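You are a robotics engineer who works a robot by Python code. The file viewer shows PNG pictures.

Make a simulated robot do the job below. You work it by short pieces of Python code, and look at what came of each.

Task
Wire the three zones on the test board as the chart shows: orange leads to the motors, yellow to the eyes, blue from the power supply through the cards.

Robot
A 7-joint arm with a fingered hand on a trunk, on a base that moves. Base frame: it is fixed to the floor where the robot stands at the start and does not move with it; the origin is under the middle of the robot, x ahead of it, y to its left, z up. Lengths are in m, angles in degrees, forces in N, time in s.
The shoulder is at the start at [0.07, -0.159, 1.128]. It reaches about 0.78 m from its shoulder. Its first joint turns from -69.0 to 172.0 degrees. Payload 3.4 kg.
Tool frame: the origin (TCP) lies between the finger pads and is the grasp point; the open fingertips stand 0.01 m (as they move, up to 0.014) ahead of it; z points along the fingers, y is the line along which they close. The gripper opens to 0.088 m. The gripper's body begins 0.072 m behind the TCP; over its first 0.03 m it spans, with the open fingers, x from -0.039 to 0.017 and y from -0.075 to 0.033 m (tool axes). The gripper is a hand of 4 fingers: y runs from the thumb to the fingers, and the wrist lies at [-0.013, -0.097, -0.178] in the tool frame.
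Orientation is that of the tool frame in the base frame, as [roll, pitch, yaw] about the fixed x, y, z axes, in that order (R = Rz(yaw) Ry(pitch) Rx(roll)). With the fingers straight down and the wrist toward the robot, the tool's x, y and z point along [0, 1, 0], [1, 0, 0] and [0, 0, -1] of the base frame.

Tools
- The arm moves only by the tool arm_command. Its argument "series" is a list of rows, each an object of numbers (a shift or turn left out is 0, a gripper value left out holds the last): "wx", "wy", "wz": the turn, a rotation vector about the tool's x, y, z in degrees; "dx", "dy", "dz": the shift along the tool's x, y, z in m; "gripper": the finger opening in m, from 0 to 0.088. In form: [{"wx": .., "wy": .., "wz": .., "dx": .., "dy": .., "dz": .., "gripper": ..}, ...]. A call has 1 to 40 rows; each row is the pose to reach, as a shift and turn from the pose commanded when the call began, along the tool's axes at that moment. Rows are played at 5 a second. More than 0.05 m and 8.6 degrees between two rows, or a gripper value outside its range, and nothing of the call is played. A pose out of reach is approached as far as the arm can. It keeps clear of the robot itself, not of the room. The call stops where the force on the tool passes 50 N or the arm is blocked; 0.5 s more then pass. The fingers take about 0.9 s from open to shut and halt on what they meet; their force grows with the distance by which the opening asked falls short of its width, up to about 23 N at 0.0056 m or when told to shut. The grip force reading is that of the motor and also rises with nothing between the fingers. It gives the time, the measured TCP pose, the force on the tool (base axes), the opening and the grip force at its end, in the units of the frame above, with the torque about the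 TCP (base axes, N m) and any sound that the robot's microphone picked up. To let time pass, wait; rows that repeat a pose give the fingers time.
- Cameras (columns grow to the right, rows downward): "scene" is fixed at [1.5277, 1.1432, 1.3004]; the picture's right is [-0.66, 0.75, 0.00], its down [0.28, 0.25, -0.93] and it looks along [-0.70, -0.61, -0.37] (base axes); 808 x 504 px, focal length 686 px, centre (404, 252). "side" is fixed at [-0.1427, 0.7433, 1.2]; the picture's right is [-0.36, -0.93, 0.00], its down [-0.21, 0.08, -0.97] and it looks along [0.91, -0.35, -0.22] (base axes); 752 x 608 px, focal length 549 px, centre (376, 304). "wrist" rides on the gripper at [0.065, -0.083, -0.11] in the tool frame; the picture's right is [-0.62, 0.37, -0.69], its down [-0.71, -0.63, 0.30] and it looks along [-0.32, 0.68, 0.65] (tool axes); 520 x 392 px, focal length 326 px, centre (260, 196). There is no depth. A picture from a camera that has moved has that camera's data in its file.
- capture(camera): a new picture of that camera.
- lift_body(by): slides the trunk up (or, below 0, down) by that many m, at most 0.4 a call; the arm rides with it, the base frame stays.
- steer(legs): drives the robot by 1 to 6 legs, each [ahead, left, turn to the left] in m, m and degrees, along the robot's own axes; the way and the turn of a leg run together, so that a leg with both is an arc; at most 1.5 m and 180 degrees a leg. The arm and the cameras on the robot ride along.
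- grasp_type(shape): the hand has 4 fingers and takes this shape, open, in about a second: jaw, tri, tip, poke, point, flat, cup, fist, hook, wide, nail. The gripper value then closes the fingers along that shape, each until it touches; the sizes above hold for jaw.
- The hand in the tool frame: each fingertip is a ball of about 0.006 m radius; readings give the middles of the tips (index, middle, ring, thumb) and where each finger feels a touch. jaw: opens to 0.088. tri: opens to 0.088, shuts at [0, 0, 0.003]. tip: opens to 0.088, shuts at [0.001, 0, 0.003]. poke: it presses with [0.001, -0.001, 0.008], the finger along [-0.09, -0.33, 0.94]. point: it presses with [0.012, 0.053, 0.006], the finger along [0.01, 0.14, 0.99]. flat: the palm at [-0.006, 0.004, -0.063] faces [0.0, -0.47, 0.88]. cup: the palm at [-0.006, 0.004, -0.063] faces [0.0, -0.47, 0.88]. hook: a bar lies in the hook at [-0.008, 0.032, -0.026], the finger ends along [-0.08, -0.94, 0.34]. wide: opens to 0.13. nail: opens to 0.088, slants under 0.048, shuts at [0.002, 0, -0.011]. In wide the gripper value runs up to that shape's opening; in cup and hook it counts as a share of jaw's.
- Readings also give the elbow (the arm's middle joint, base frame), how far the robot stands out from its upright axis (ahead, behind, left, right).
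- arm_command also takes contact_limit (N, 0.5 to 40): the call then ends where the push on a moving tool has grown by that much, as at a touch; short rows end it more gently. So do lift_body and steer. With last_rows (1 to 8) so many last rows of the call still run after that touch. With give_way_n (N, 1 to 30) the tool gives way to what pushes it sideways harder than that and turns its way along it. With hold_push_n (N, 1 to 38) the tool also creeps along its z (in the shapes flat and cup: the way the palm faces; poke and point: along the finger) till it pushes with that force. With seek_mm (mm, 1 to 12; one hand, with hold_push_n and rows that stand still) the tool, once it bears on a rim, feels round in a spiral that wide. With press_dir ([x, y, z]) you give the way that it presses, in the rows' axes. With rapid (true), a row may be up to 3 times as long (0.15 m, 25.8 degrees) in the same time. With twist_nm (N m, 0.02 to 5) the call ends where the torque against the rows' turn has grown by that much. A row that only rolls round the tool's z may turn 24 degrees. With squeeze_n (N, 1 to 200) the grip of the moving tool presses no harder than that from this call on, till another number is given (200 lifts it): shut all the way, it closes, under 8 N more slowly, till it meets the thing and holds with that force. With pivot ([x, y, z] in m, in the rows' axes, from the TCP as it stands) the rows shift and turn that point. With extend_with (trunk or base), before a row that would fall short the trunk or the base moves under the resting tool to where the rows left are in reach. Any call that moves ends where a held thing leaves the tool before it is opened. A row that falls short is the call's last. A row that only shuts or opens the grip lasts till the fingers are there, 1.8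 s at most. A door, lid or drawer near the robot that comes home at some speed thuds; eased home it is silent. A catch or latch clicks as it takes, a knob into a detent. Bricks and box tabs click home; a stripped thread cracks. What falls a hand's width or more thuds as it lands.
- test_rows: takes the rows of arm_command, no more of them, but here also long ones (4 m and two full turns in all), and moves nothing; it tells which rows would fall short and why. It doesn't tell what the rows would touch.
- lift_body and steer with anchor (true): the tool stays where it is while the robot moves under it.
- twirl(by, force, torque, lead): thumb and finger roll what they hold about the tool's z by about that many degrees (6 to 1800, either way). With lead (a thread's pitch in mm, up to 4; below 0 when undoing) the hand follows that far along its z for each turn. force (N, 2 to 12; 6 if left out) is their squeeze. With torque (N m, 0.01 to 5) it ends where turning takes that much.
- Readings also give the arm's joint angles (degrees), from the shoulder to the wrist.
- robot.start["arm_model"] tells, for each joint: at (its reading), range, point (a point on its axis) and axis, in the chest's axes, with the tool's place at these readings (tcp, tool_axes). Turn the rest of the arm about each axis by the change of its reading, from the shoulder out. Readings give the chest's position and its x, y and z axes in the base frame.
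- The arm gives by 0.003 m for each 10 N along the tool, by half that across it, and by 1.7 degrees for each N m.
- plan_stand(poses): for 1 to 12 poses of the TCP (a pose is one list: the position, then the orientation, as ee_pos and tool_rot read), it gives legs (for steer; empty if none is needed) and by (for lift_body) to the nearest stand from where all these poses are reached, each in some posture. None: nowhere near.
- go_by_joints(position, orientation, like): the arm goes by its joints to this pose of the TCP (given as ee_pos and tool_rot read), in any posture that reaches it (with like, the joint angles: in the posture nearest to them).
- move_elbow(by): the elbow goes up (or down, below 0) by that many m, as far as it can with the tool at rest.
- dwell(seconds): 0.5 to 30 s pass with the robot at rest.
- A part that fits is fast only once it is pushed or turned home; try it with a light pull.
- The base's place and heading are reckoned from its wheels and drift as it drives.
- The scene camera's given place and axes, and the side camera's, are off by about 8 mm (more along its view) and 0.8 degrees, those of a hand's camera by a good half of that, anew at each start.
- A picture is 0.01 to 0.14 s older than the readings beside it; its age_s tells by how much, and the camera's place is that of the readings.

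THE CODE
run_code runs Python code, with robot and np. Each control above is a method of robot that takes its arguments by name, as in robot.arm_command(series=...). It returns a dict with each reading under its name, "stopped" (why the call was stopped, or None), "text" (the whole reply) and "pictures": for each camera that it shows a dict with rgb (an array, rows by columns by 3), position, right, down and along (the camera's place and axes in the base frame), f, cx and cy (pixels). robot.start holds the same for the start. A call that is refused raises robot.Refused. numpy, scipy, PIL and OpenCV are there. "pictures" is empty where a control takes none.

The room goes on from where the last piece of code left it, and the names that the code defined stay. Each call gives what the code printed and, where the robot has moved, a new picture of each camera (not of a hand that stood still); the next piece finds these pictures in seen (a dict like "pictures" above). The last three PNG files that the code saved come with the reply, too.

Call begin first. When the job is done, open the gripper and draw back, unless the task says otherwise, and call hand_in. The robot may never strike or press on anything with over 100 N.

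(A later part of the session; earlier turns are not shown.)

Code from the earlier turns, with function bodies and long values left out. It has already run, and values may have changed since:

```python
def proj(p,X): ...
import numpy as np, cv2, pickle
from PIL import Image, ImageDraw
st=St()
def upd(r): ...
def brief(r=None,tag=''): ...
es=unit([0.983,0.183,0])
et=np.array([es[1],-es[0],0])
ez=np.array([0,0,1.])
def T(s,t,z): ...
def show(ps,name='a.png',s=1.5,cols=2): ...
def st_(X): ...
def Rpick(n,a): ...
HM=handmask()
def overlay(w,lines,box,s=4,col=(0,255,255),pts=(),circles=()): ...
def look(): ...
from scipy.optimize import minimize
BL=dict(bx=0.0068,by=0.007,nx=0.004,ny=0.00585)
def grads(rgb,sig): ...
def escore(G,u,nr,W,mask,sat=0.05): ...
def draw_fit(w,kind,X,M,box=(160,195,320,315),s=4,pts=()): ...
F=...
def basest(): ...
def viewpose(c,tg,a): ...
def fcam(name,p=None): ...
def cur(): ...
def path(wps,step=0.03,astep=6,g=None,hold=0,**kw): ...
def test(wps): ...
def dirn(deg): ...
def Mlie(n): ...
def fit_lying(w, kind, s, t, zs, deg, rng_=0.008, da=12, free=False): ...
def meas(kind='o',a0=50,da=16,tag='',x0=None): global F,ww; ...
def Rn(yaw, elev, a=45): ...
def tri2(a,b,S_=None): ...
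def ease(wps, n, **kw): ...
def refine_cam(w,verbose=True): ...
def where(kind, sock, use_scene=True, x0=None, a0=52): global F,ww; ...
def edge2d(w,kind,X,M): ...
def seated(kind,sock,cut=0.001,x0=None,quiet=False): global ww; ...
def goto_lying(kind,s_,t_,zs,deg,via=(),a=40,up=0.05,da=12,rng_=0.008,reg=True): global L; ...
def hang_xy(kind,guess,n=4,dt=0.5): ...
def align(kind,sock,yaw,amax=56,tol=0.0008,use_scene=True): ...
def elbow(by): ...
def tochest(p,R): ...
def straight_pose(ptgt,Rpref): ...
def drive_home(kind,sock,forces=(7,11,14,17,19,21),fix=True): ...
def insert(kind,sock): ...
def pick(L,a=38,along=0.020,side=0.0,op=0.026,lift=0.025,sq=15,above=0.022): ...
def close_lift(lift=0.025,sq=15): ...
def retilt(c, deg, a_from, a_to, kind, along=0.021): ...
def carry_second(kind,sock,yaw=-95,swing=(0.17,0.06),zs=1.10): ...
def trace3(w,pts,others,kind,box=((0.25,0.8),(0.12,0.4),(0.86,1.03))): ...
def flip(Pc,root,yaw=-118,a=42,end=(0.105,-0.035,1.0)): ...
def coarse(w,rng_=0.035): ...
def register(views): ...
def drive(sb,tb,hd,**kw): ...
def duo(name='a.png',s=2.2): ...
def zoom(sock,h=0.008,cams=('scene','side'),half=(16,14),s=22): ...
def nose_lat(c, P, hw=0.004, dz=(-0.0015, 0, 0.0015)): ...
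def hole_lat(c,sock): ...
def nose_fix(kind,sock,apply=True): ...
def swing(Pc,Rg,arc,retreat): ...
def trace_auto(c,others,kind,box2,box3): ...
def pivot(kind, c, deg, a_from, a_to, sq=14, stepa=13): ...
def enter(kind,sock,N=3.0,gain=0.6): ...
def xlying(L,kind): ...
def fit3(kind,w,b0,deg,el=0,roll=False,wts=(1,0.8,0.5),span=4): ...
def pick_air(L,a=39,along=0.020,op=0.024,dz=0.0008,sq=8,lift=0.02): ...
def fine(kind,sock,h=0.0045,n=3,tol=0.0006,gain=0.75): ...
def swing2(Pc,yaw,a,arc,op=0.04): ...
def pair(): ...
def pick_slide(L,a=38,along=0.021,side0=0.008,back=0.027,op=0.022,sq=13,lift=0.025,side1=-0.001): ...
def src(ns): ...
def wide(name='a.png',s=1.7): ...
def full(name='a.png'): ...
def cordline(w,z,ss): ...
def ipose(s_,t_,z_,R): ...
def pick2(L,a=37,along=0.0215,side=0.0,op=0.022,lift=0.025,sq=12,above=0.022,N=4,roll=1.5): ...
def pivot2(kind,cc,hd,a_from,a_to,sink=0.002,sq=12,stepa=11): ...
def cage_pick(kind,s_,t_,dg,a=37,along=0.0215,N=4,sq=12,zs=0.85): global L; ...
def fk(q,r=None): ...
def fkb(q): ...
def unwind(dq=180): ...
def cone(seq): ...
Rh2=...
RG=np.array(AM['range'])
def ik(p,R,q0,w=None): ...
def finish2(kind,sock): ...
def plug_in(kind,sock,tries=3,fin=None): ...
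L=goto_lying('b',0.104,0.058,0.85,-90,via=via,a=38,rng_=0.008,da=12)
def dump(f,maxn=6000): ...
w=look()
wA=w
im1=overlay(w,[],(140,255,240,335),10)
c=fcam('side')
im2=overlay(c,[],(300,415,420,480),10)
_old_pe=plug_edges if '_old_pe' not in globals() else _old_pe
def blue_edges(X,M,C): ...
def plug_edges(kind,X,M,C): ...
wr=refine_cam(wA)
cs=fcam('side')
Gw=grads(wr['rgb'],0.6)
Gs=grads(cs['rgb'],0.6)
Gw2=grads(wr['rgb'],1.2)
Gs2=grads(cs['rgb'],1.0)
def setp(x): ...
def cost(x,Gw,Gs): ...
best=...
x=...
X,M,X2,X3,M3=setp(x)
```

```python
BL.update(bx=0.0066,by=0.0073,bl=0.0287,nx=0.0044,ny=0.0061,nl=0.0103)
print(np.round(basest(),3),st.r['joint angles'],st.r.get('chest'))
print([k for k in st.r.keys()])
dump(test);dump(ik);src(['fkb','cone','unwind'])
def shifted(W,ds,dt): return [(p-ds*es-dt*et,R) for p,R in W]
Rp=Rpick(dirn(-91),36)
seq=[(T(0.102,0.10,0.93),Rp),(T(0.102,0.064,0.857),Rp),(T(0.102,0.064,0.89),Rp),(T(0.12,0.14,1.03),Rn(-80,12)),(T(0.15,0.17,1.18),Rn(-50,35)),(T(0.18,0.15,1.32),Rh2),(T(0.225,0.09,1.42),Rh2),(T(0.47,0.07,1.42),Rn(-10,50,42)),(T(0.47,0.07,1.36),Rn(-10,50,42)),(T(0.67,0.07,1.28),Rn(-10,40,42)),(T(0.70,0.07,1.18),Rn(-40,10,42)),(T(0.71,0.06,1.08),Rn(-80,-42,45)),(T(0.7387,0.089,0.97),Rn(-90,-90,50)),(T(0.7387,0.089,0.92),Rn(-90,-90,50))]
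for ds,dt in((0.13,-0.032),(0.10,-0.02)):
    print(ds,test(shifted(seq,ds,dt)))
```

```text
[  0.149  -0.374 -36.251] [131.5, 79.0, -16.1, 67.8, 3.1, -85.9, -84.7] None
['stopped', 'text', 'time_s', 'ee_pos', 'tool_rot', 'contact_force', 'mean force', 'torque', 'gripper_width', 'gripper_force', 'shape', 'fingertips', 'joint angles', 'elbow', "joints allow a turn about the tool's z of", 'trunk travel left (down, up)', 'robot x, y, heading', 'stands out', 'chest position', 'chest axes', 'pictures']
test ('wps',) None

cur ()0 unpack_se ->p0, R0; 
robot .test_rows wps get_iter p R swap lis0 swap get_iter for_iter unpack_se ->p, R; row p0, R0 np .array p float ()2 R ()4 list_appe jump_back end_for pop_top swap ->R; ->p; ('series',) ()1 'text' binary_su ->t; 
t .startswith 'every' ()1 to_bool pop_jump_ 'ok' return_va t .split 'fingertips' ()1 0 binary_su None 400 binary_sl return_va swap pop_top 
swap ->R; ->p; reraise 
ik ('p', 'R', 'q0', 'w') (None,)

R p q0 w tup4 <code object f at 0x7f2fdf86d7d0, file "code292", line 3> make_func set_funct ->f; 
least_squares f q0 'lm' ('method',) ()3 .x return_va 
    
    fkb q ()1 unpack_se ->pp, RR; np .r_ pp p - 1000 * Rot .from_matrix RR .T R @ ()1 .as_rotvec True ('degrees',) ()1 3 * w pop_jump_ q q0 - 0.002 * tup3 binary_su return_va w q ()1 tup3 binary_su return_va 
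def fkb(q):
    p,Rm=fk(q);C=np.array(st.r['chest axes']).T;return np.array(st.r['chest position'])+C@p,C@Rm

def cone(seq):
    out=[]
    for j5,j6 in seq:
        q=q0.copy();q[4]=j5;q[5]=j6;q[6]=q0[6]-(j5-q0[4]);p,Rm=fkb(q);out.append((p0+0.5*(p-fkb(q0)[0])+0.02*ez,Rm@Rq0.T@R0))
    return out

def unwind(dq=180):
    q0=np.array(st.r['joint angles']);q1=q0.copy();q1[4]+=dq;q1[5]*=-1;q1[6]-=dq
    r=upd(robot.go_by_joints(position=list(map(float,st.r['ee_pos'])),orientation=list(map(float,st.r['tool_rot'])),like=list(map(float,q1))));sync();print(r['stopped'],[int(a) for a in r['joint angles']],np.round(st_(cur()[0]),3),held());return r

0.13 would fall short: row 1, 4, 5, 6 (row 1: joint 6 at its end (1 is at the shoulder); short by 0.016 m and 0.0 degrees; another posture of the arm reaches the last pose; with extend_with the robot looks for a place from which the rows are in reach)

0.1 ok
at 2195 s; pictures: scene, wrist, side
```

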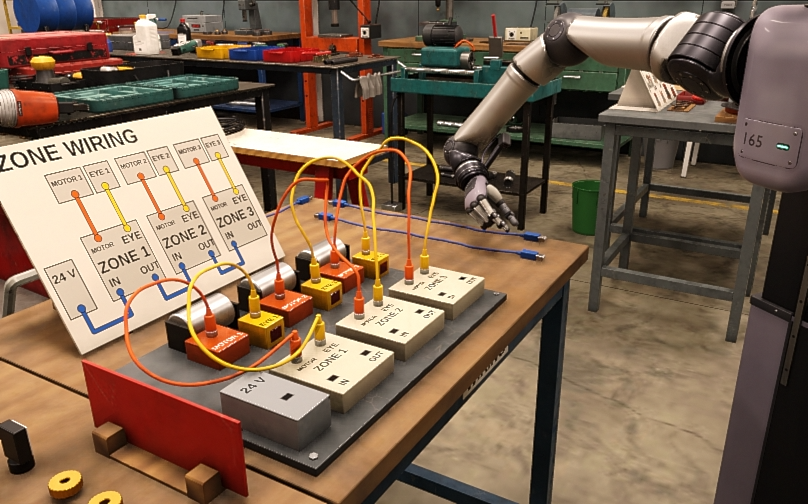

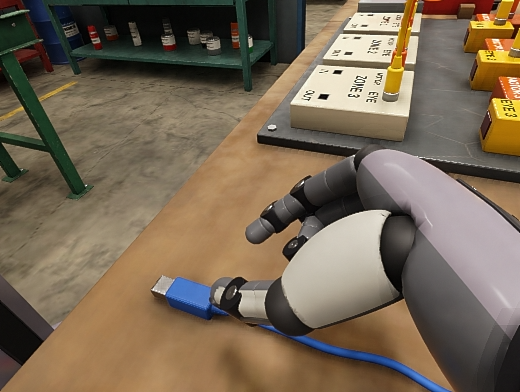

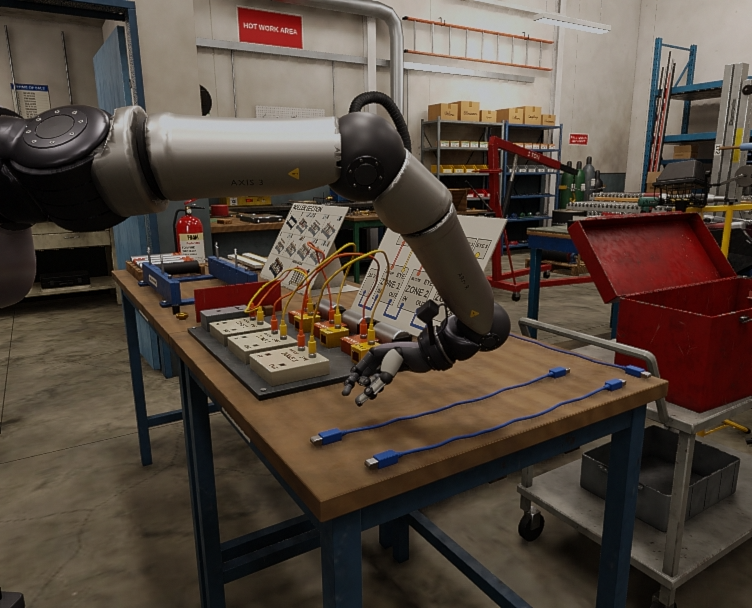

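```python
for ds,dt in((0,0),(0.05,0),(0.08,-0.01),(0.10,0)):
    print(ds,dt,test(shifted(seq,ds,dt)))
pre=[(T(0.3,0.05,1.15),Rn(-80,-20,45)),(T(0.6,0.05,1.1),Rn(-80,-42,45)),(T(0.7387,0.089,0.97),Rn(-90,-90,50))]
for ds,dt in((0.10,-0.02),(0.13,-0.032)):
  for hd in(-180,-150,-120):
    for a in(60,75,90):
        R=Rpick(dirn(hd),a)
        W=pre+[(T(0.62,0.03,1.03),Rpick(dirn(-100),90)),(T(0.49,0.07,0.96),R),(T(0.485,0.07,0.897),R),(T(0.50,0.07,0.93),Rpick(dirn(-100),a)),(T(0.62,0.07,1.0),Rn(-90,-45,a)),(T(0.668,0.081,0.95),Rn(-90,-90,a)),(T(0.668,0.081,0.91),Rn(-90,-90,a))]
        print(ds,hd,a,test(shifted(W,ds,dt))[:200].strip())
```

```text
0 0 would fall short: row 8, 12, 13, 14 (row 8: joint 3 at its end (1 is at the shoulder); short by 0.131 m and 9.0 degrees; the last pose is in reach with the trunk moved by -0.05 m; with extend_with the robot looks for a place from which the rows are in reach)

0.05 0 would fall short: row 7, 8, 9, 10, 11, 13 (row 7: joint 1, 6 at its end (1 is at the shoulder); short by 0.064 m and 0.0 degrees; another posture of the arm reaches the last pose; with extend_with the robot looks for a place from which the rows are in reach)

0.08 -0.01 would fall short: row 8 (row 8: joint 3 at its end (1 is at the shoulder); short by 0.065 m and 5.0 degrees; another posture of the arm reaches the last pose; with extend_with the robot looks for a place from which the rows are in reach)

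0.1 0 would fall short: row 8 (row 8: joint 3 at its end (1 is at the shoulder); short by 0.05 m and 3.0 degrees; another posture of the arm reaches the last pose; with extend_with the robot looks for a place from which the rows are in reach)

0.1 -180 60 ok
0.1 -180 75 ok
0.1 -180 90 ok
0.1 -150 60 ok
0.1 -150 75 ok
0.1 -150 90 ok
0.1 -120 60 ok
0.1 -120 75 ok
0.1 -120 90 ok
0.13 -180 60 would fall short: row 3, 4 (row 3: the arm would meet the robot's body; short by 0.083 m and 22.0 degrees; another posture of the arm reaches the last pose; with extend_with the robot looks for a plac
0.13 -180 75 would fall short: row 3, 4 (row 3: the arm would meet the robot's body; short by 0.083 m and 22.0 degrees; another posture of the arm reaches the last pose; with extend_with the robot looks for a plac
0.13 -180 90 would fall short: row 3, 4 (row 3: the arm would meet the robot's body; short by 0.083 m and 22.0 degrees; another posture of the arm reaches the last pose; with extend_with the robot looks for a plac
0.13 -150 60 would fall short: row 3, 4 (row 3: the arm would meet the robot's body; short by 0.083 m and 22.0 degrees; another posture of the arm reaches the last pose; with extend_with the robot looks for a plac
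0.13 -150 75 would fall short: row 3, 4 (row 3: the arm would meet the robot's body; short by 0.083 m and 22.0 degrees; another posture of the arm reaches the last pose; with extend_with the robot looks for a plac
0.13 -150 90 would fall short: row 3, 4 (row 3: the arm would meet the robot's body; short by 0.083 m and 22.0 degrees; another posture of the arm reaches the last pose; with extend_with the robot looks for a plac
0.13 -120 60 would fall short: row 3, 4 (row 3: the arm would meet the robot's body; short by 0.083 m and 22.0 degrees; another posture of the arm reaches the last pose; with extend_with the robot looks for a plac
0.13 -120 75 would fall short: row 3, 4 (row 3: the arm would meet the robot's body; short by 0.083 m and 22.0 degrees; another posture of the arm reaches the last pose; with extend_with the robot looks for a plac
0.13 -120 90 would fall short: row 3, 4 (row 3: the arm would meet the robot's body; short by 0.083 m and 22.0 degrees; another posture of the arm reaches the last pose; with extend_with the robot looks for a plac
at 2195 s; pictures: scene, wrist, side
```

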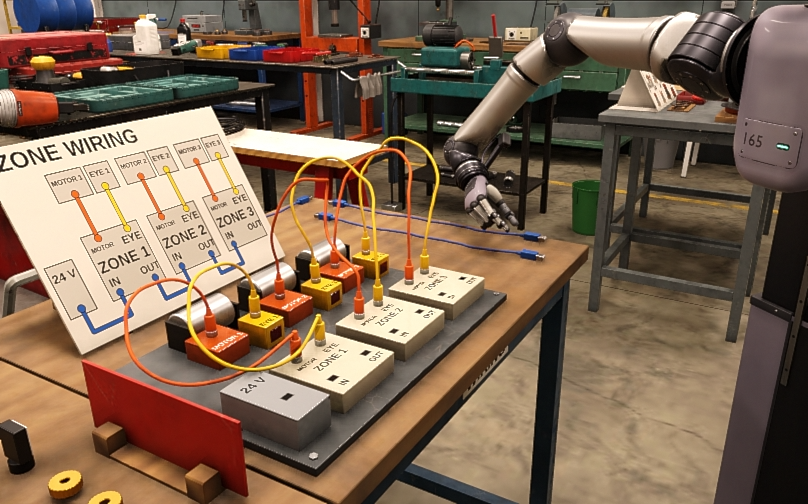

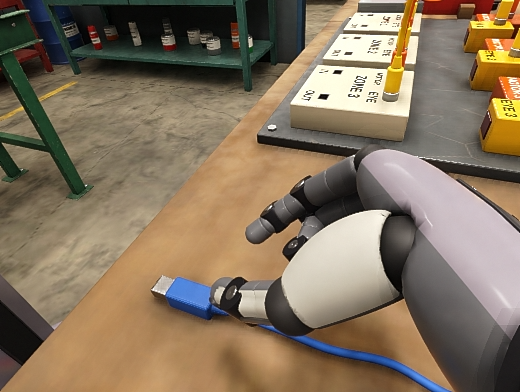

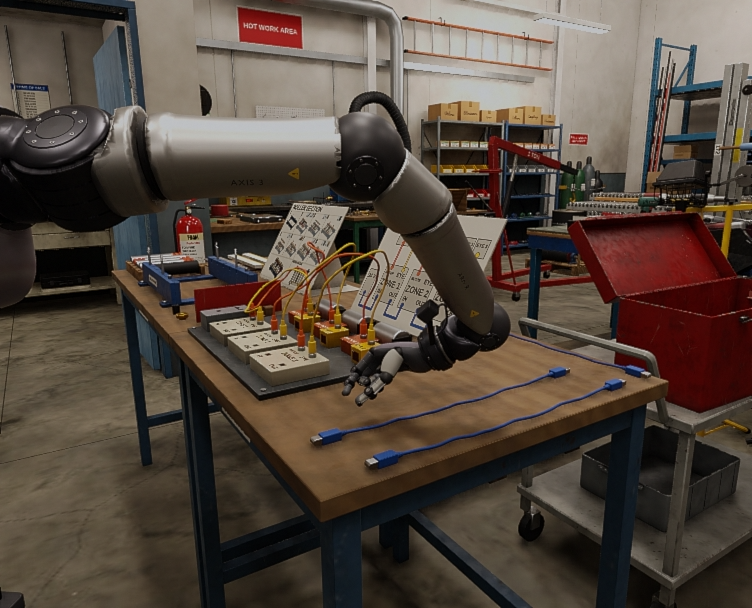

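```python
r=path([(T(0.08,0.05,1.02),Rn(-90,-10,38)),(T(0.08,0.02,1.08),Rn(-90,-25,38))],hold=1);brief()
drive(0.249,-0.394,-36)
V=[((0.33,-0.02,1.19),(0.46,0.15,0.89)),((0.47,-0.02,1.19),(0.60,0.15,0.89))]
for c,tg in V:
    pp,RR=viewpose(c,tg,55);print(np.round(st_(pp),3),np.round(np.array([es,et,ez])@RR,2).tolist(),test([(pp,RR)]))
print(np.round(st_(cur()[0]),3))
```

```text
p [0.5032, 0.6019, 1.0777] [179.9, -27.1, 103.7] F [-0.6, 0.0, -0.1] w 0.0218 0.1 q [156, 21, -77, 119, 38, -83, -133]  
base [  0.247  -0.397 -36.351] None
[0.364 0.069 1.071] [[-0.21, 0.86, -0.46], [-0.95, -0.07, 0.3], [-0.23, -0.5, -0.83]] ok
[0.504 0.069 1.071] [[-0.21, 0.86, -0.46], [-0.95, -0.07, 0.3], [-0.23, -0.5, -0.83]] would fall short: row 1 (row 1: the arm would meet the robot's body; short by 0.046 m and 8.0 degrees; another posture of the arm reaches the last pose; with extend_with the robot looks for a place from which the rows are in reach)

[0.179 0.    1.077]
at 2200 s; pictures: scene, wrist, side
```

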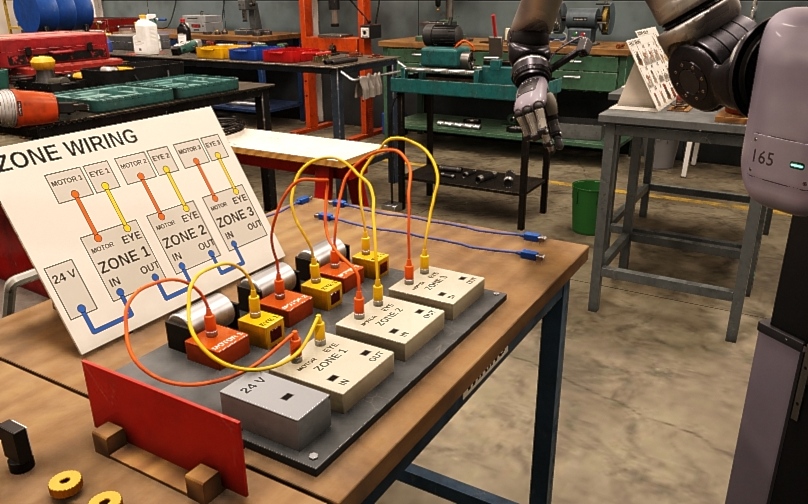

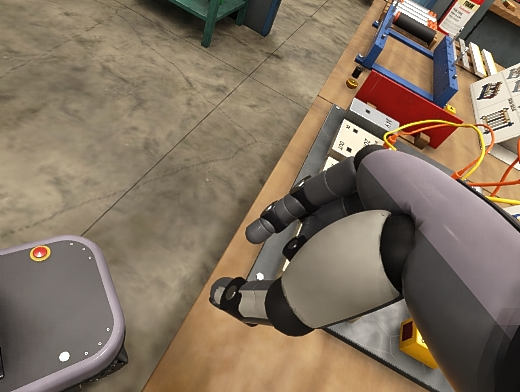

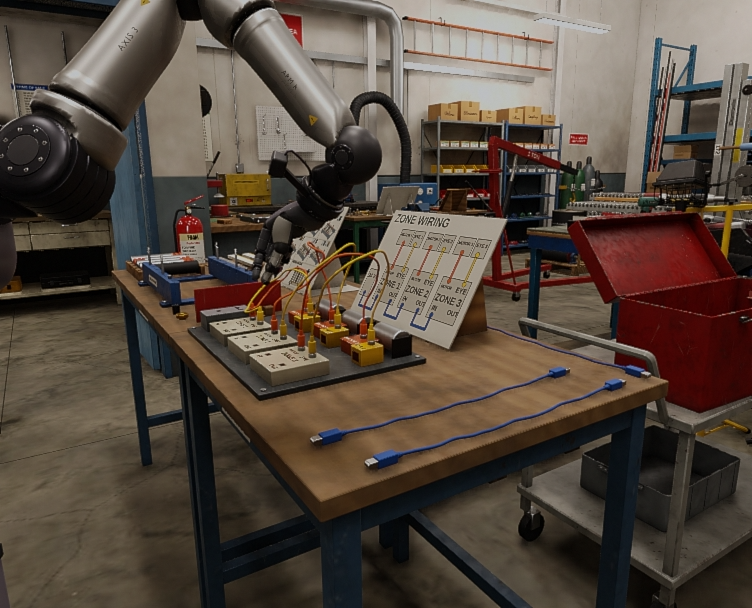

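```python
register([((0.33,-0.02,1.19),(0.46,0.15,0.89)),((0.45,-0.01,1.17),(0.58,0.15,0.89))]);brief()
```

```text
coarse 2
frame shift mm [0.2 0.4] deg 0.32 n 2 rms mm 0.14
frame shift mm [ 0.6 -0.7] deg 0.1 n 33 rms mm 0.53
frame shift mm [0. 0.] deg -0.0 n 33 rms mm 0.53
base [  0.25   -0.398 -36.776]
 p [0.9139, 0.6409, 1.0517] [-150.1, 13.4, 116.8] F [0.7, -0.1, -0.3] w 0.0218 0.1 q [147, -12, -19, 108, 37, -33, -88]  {'mean force': [0.48, -0.1, -0.28]}
at 2204 s; pictures: scene, wrist, side
```

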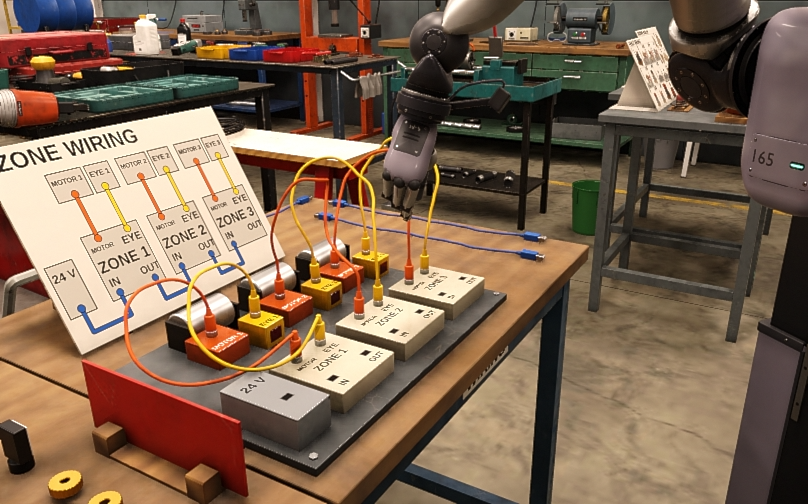

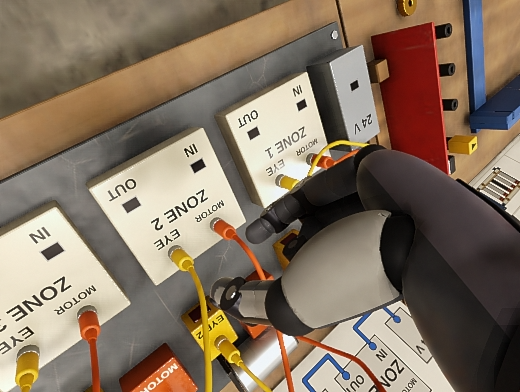

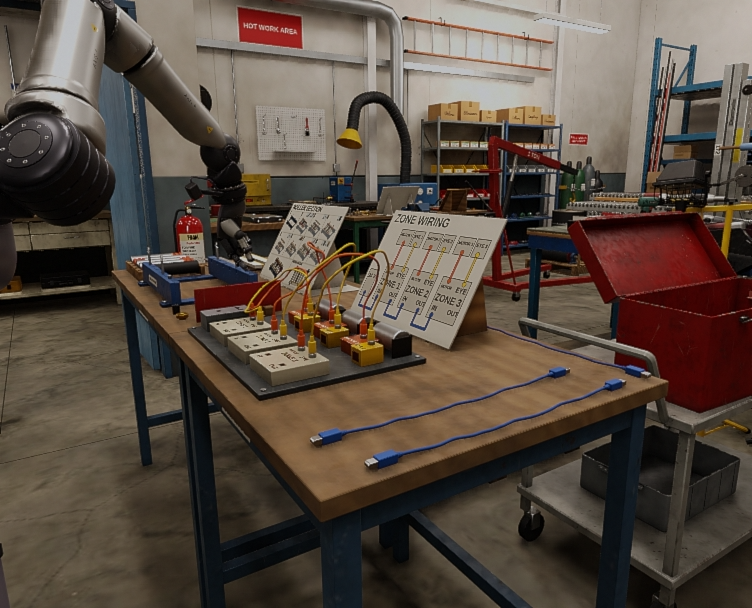

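```python
L=goto_lying('b',0.1024,0.059,0.85,-91,via=[(T(0.36,0.03,1.08),cur()[1]),(T(0.18,0.01,1.08),Rn(-90,-25,38)),(T(0.11,0.06,0.99),Rn(-90,-8,38))],a=38,reg=False);brief()
if L: Image.fromarray(L['im']).save('a.png')
```

```text
lying [102.4  57.6 -90.6   0.2   0.   -0.3] score 70
 p [0.5484, 0.526, 0.9096] [179.9, -51.7, 105.5] F [-0.5, 0.3, -0.4] w 0.0218 0.1 q [87, 75, -1, 41, 21, -107, -102]  {'mean force': [-0.03, 0.11, 0.1]}
at 2210 s; pictures: scene, wrist, side, a.png
```

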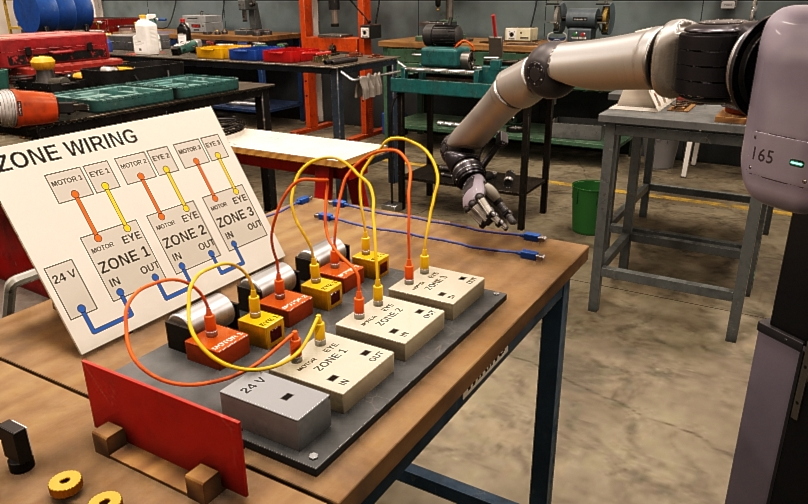

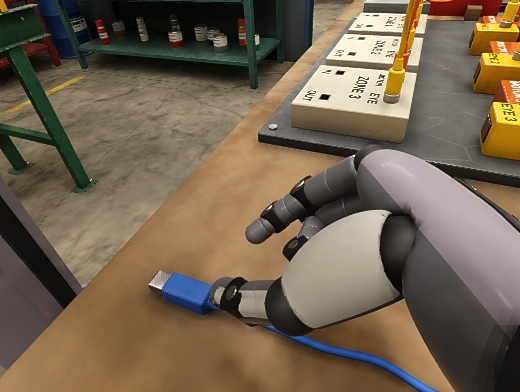

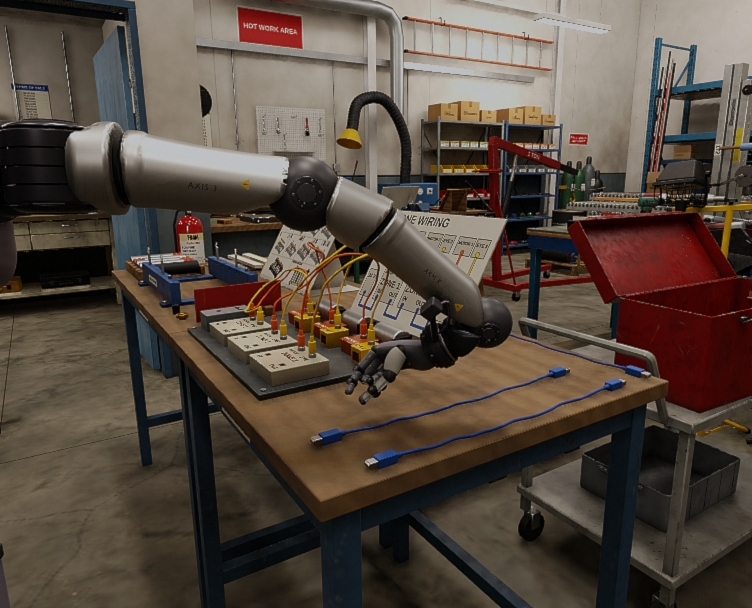

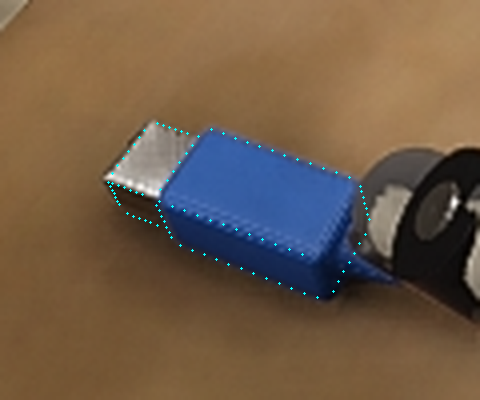

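```python
ok=pick2(L,a=37,along=0.020);print(ok);brief()
if ok:
    im=meas('b',a0=39)
    if isinstance(im,np.ndarray): Image.fromarray(im).save('a.png')
```

```text
down [[0.1182 0.0608 0.8573]
 [0.0845 0.0615 0.8588]] [-0.25, -0.29, 2.5] [False, False, False, True]
shut [0.8577 0.858 ] 0.0068 6.1
lifted 0.0054 5.9 [[0.0013, 0.0082, 0.0046], None, None, [0.0012, -0.0072, 0.0031]]
True
 p [0.5349, 0.5635, 0.8837] [177.1, -53.2, 107.2] F [0.0, 0.0, -0.9] w 0.0054 5.9 q [87, 77, 0, 50, 19, -100, -106]  {'mean force': [0.39, 0.24, -0.06], 'touch': [[0.0013, 0.0082, 0.0046], None, None, [0.0012, -0.0072, 0.0031]]}
 [44.5  5.  -2.6 19.6 -1.   0.7] 74 tip [0.0984 0.0305 0.8846] n s,t,z [-0.102 -0.986  0.13 ]
at 2221 s; pictures: scene, wrist, side, a.png
```

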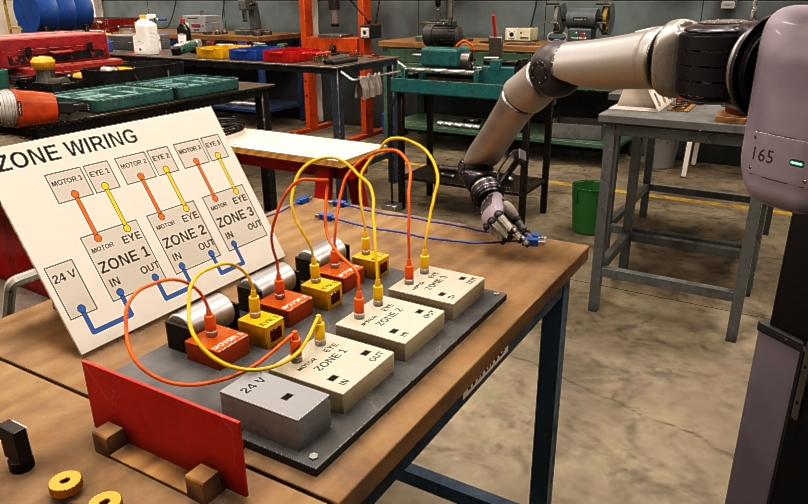

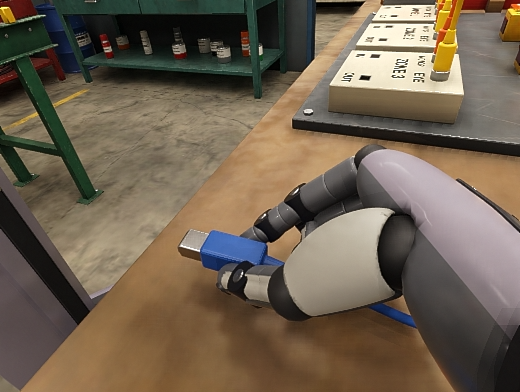

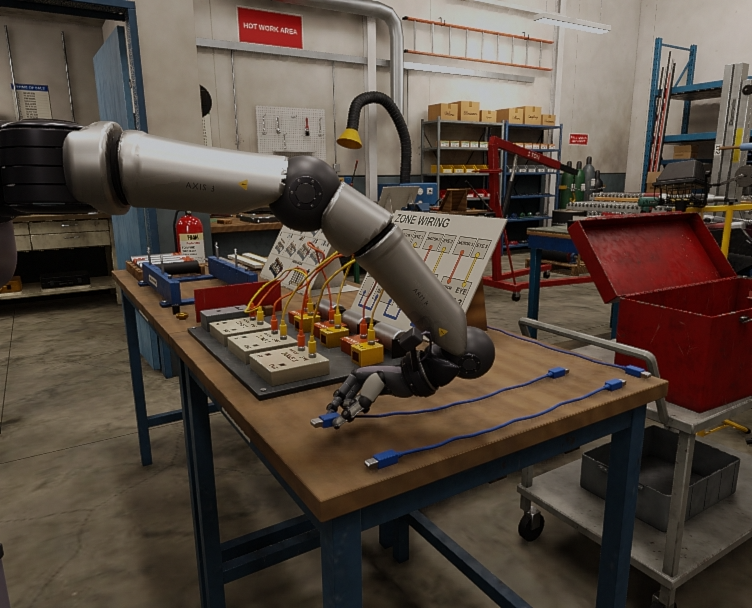

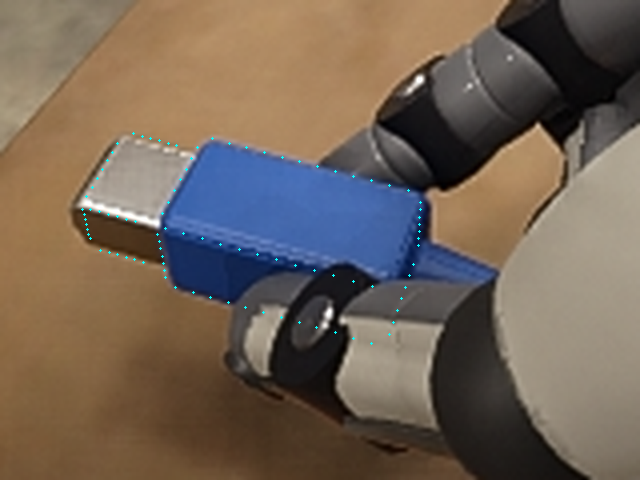

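```python
W=[(T(0.115,0.09,0.95),Rn(-88,6,42)),(T(0.13,0.13,1.03),Rn(-80,12,42)),(T(0.16,0.17,1.18),Rn(-50,35,42)),(T(0.19,0.16,1.32),Rh2),(T(0.22,0.13,1.36),Rh2)]
tx=test(W);print(tx)
if tx=='ok':
    r=ease(W,34,hold=3);brief();im=meas('b',a0=48,x0=F['x']);wide('b.png')
```

```text
ok
 p [0.6674, 0.528, 1.3589] [1.3, -74.0, -142.6] F [0.2, 0.5, -0.1] w 0.0054 5.2 q [97, 134, 103, 106, 1, -50, 23]  {'mean force': [-0.19, -0.05, -0.08], 'touch': [[0.0013, 0.008, 0.0038], None, None, [0.0005, -0.0072, 0.0025]]}
 [53.8  4.4  4.  19.6 -0.9  0.6] 64 tip [0.2318 0.1221 1.387 ] n s,t,z [ 0.279 -0.216  0.936]
at 2232 s; pictures: scene, wrist, side, b.png
```

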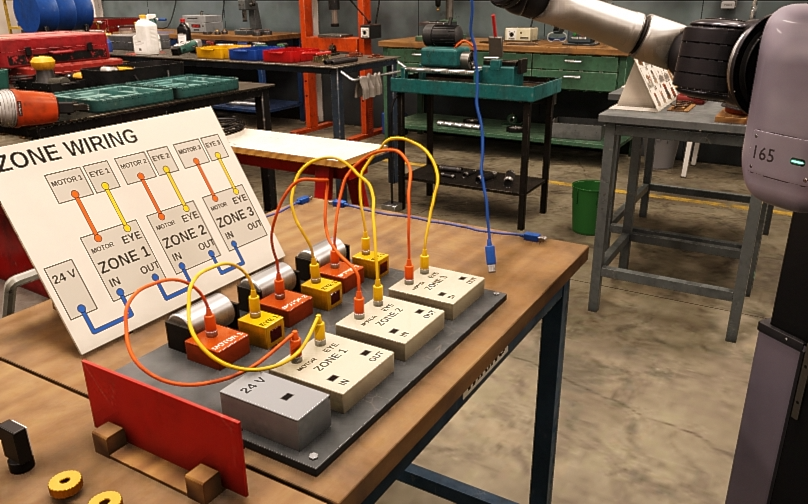

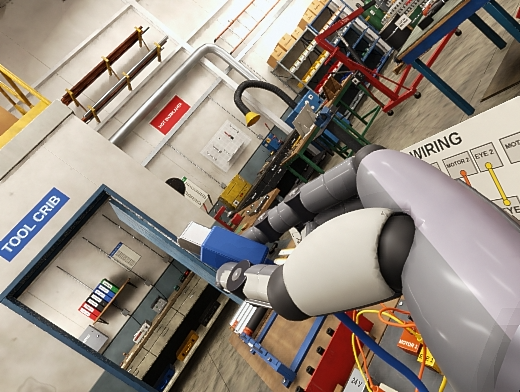

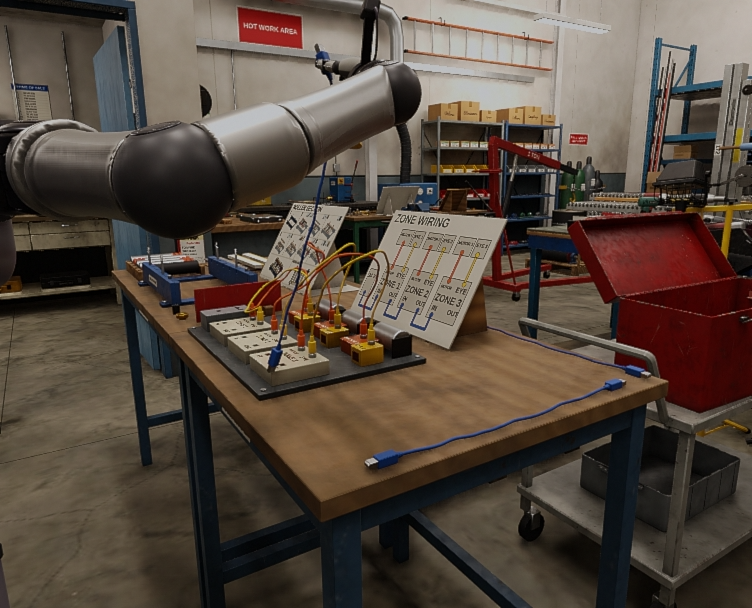

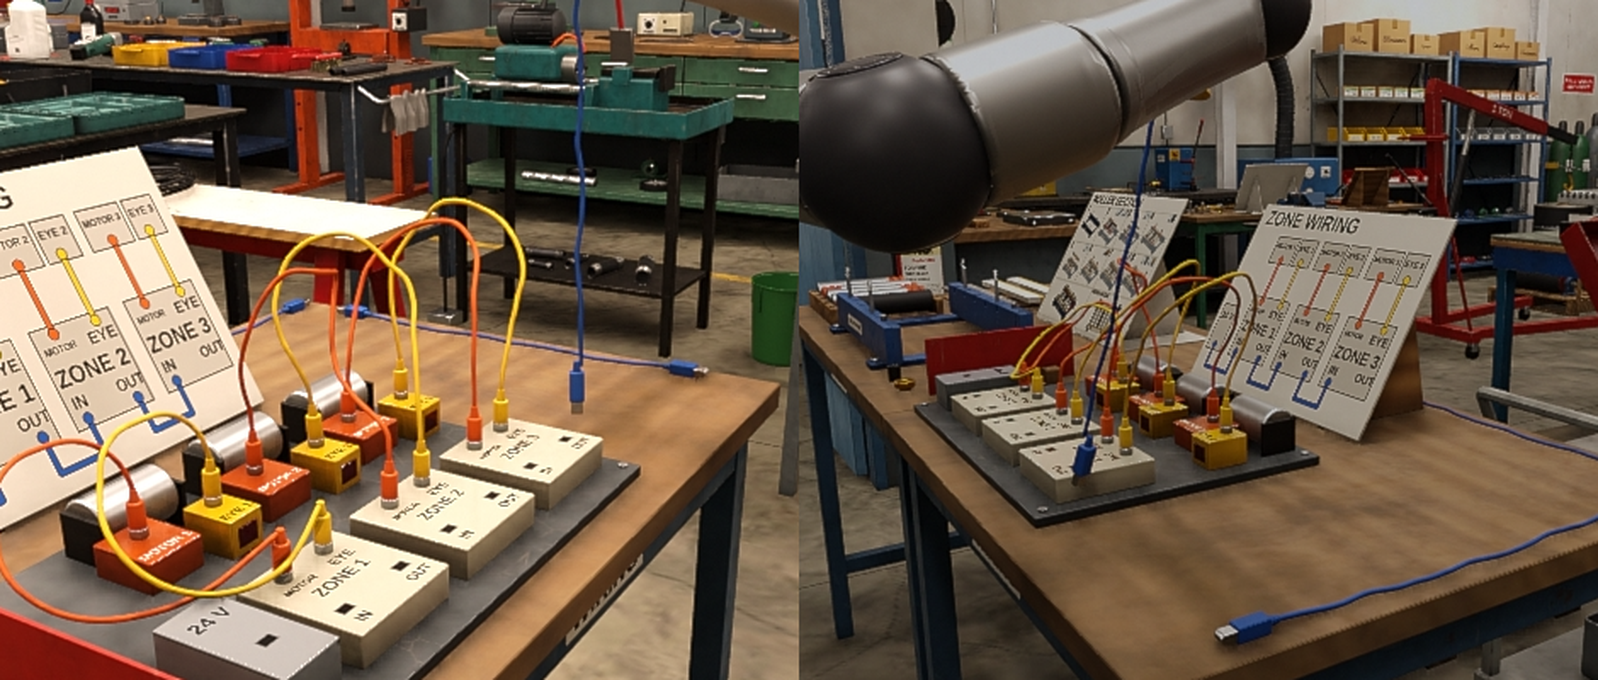

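```python
def blue_mask(rgb):
    r_,g_,b_=[rgb[...,i].astype(float) for i in range(3)]
    return (b_>1.7*r_+8)&(b_>1.25*g_)&(b_>28)
def tail_px(c,P,rad=0.06):
    u=proj(c,P);d=np.linalg.norm(P-c['position']);k=int(rad*c['f']/d);m=blue_mask(c['rgb']).astype(np.uint8)
    x0,y0=max(int(u[0])-k,0),max(int(u[1])-k,0);mm=m[y0:y0+2*k,x0:x0+2*k]
    dt=cv2.distanceTransform(np.pad(mm,1),cv2.DIST_L2,5)[1:-1,1:-1]
    th=0.6*dt.max();n,lab,stt,cen=cv2.connectedComponentsWithStats((dt>=th).astype(np.uint8))
    i=lab[np.unravel_index(np.argmax(dt),dt.shape)]
    return cen[i]+[x0+0.5,y0+0.5]
def tail3(P=None,rad=0.06):
    P=cur()[0]-0.455*ez if P is None else P
    a=fcam('scene');b=fcam('side');ua=tail_px(a,P,rad);ub=tail_px(b,P,rad)
    return tri2(ua,ub)
upd(robot.dwell(seconds=8))
for i in range(6):
    print(tail3());upd(robot.dwell(seconds=0.5))
print(np.round(st_(cur()[0]),3))
```

```text
(array([0.2043, 0.1141, 0.9005]), [0.0076, 0.0076])
(array([0.2465, 0.1024, 0.9084]), [0.0056, 0.0056])
(array([0.1842, 0.1703, 0.9141]), [0.0081, 0.0081])
(array([0.1752, 0.157 , 0.9028]), [0.0085, 0.0085])
(array([0.2292, 0.1021, 0.9044]), [0.0012, 0.0012])
(array([0.2149, 0.144 , 0.9088]), [0.0081, 0.0081])
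[0.22 0.13 1.36]
at 2248 s; pictures: scene, wrist, side
```

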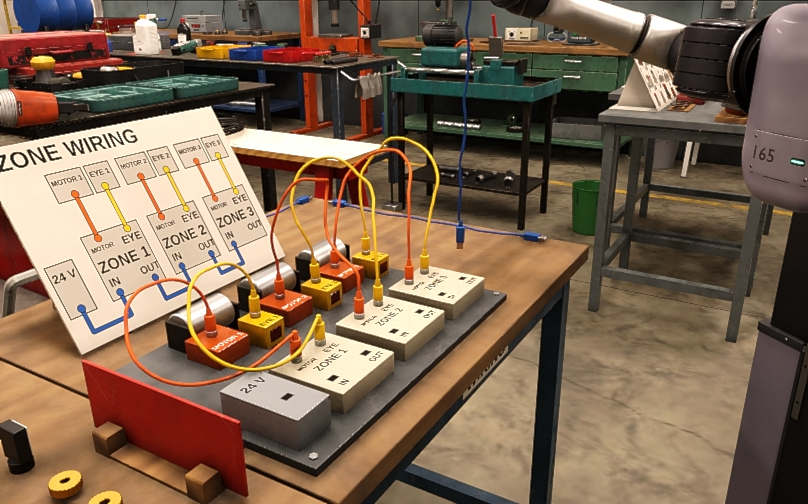

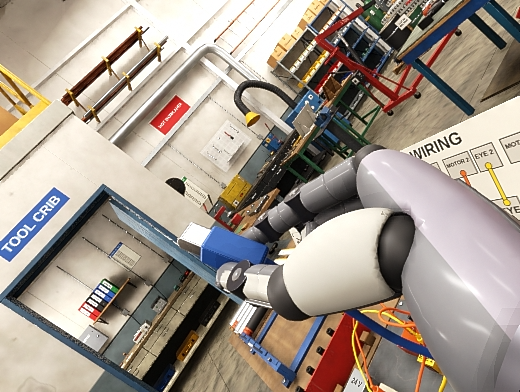

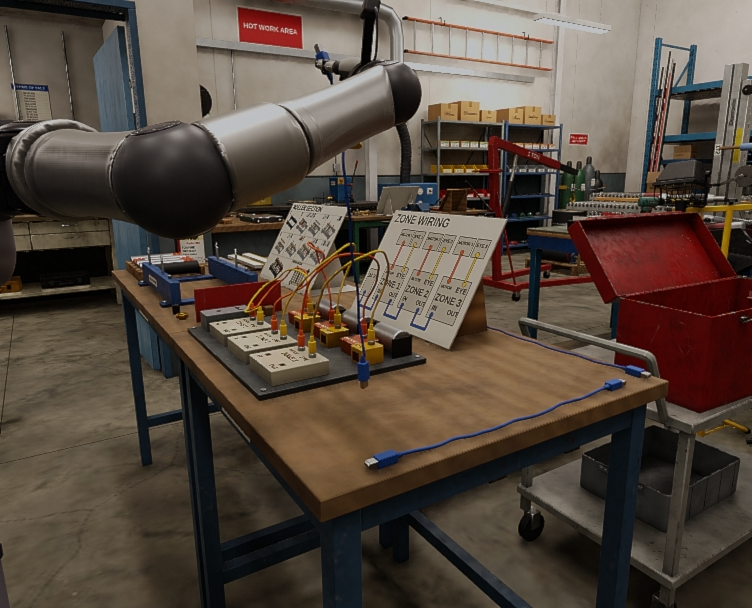

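```python
R=cur()[1]
r=ease([(T(0.22,0.13,1.333),R)],8,hold=10);print(tail3())
r=ease([(T(0.22,0.13,1.330),R)],3,hold=6);print(tail3())
r=ease([(T(0.22,0.13,1.345),R)],8,hold=2)
for i in range(4):
    print(tail3());upd(robot.dwell(seconds=0.5))
brief()
```

```text
(array([0.2109, 0.1176, 0.877 ]), [0.0042, 0.0042])
(array([0.2079, 0.1261, 0.8779]), [0.0003, 0.0003])
(array([0.2044, 0.1376, 0.8913]), [0.0003, 0.0003])
(array([0.2056, 0.1374, 0.8905]), [0.0006, 0.0006])
(array([0.206 , 0.1373, 0.8903]), [0.0011, 0.0011])
(array([0.206 , 0.1372, 0.8902]), [0.0012, 0.0012])
 p [0.6685, 0.5288, 1.3448] [1.3, -74.0, -142.6] F [0.9, 0.2, 0.1] w 0.0054 5.6 q [99, 135, 100, 107, 1, -50, 21]  {'mean force': [0.06, 0.07, -0.14], 'touch': [[0.002, 0.0086, 0.0039], None, None, [-0.0001, -0.0061, 0.0031]]}
at 2260 s; pictures: scene, wrist, side
```

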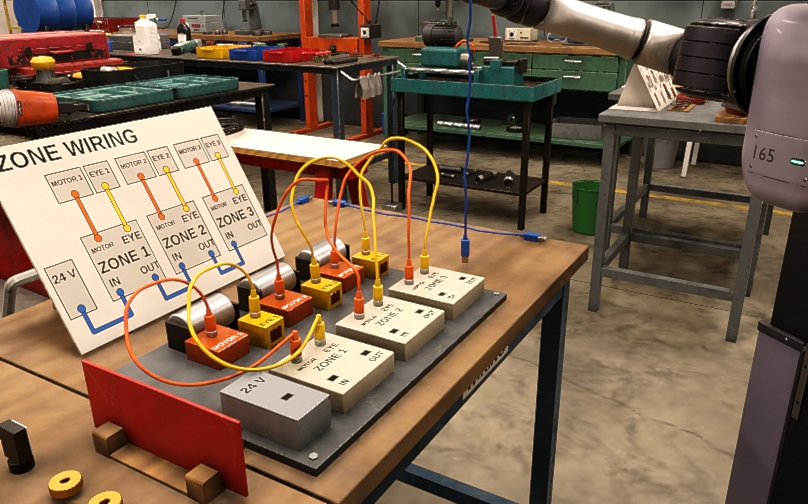

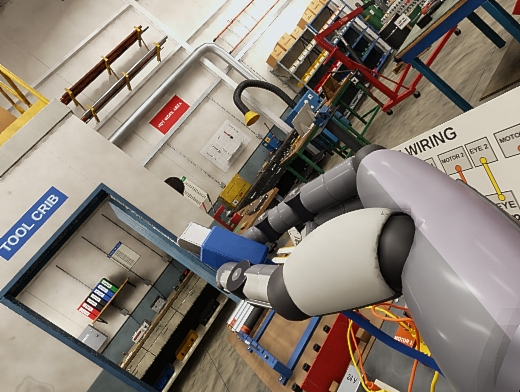

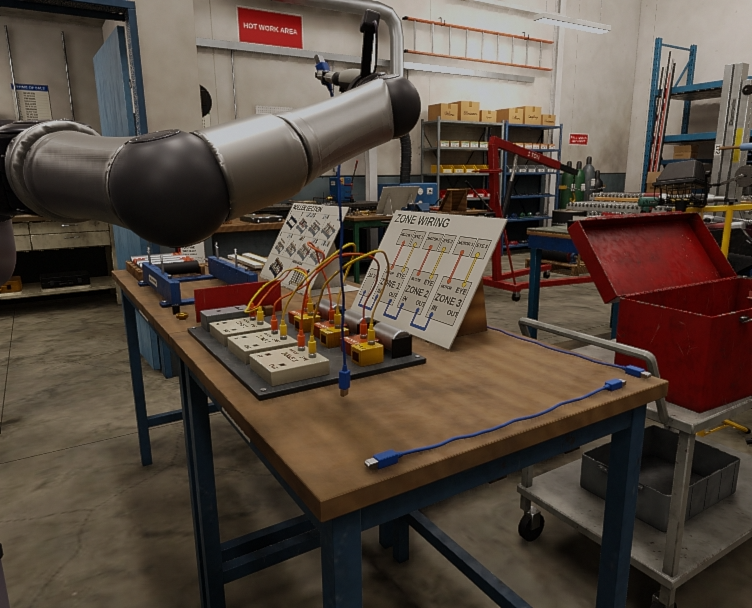

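```python
for yaw in(-5,-10,-15):
  for el in(45,55):
    Ra=Rn(yaw,el,42)
    W=[(T(0.22,0.11,1.385),Rh2),(T(0.30,0.065,1.39),Rn(-18,el,42)),(T(0.475,0.065,1.39),Ra),(T(0.475,0.065,1.37),Ra),(T(0.56,0.065,1.355),Ra),(T(0.64,0.065,1.31),Rn(yaw,el-8,42)),(T(0.68,0.065,1.24),Rn(-20,25,42)),(T(0.70,0.065,1.16),Rn(-50,0,42)),(T(0.71,0.06,1.08),Rn(-80,-42,45)),(T(0.7387,0.089,0.97),Rn(-90,-90,55)),(T(0.7387,0.089,0.92),Rn(-90,-90,55))]
    print(yaw,el,test(W)[:220].strip())
print(RG)
```

```text
-5 45 ok
-5 55 ok
-10 45 ok
-10 55 ok
-15 45 ok
-15 55 ok
[[ -66.  170.]
 [ -23.  147.]
 [-147.  147.]
 [   2.  144.]
 [-164.  164.]
 [-115.  115.]
 [-172.  172.]]
at 2260 s; pictures: scene, wrist, side
```

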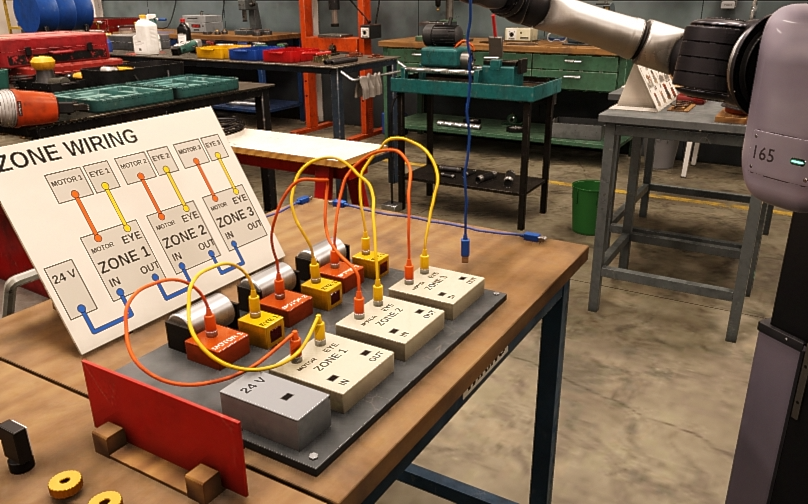

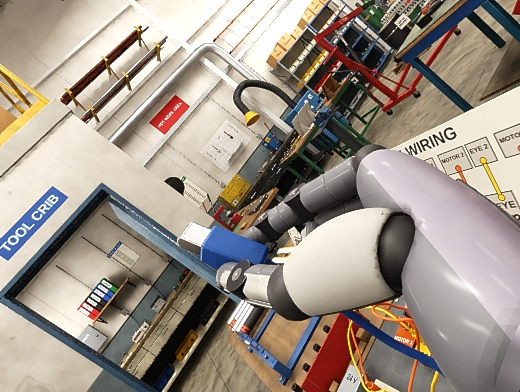

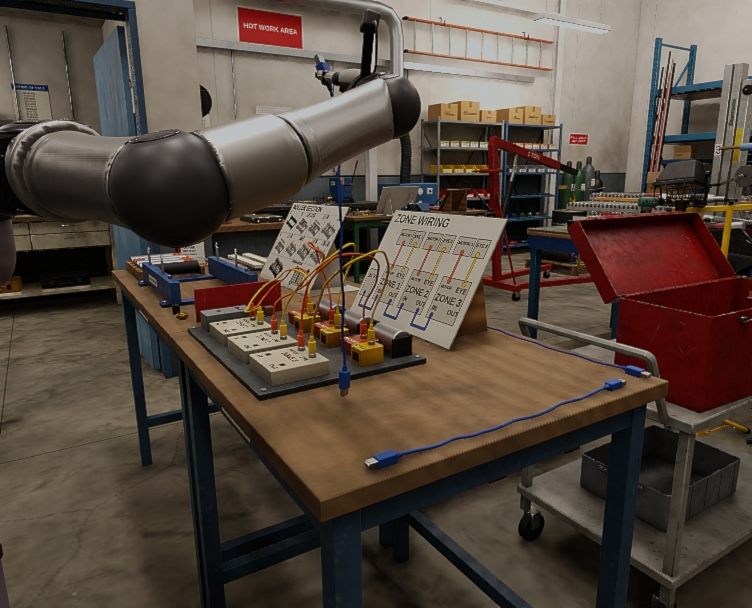

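```python
Ra=Rn(-7,52,42)
r=ease([(T(0.22,0.11,1.385),Rh2),(T(0.25,0.07,1.392),Rn(-18,54,42))],20,hold=1)
r=ease([(T(0.33,0.065,1.392),Rn(-12,52,42)),(T(0.495,0.075,1.392),Ra)],36,hold=3);brief()
for i in range(5):
    print(tail3(rad=0.04));upd(robot.dwell(seconds=0.5))
wide('b.png')
```

```text
p [0.9214, 0.6478, 1.3908] [0.3, -80.1, -159.1] F [-0.3, 0.6, -0.6] w 0.0054 5.0 q [65, 96, 146, 132, 39, 37, -18]  {'mean force': [-0.17, 0.06, -0.43], 'touch': [[0.0011, 0.008, 0.0037], None, None, [0.0012, -0.0065, 0.0032]]}
(array([0.4844, 0.0751, 0.9367]), [0.0003, 0.0003])
(array([0.4801, 0.0758, 0.9362]), [0.0005, 0.0005])
(array([0.4822, 0.0756, 0.9361]), [0.0009, 0.0009])
(array([0.4808, 0.0757, 0.9367]), [0.0003, 0.0003])
(array([0.4808, 0.0757, 0.9367]), [0.0003, 0.0003])
at 2277 s; pictures: scene, wrist, side, b.png
```

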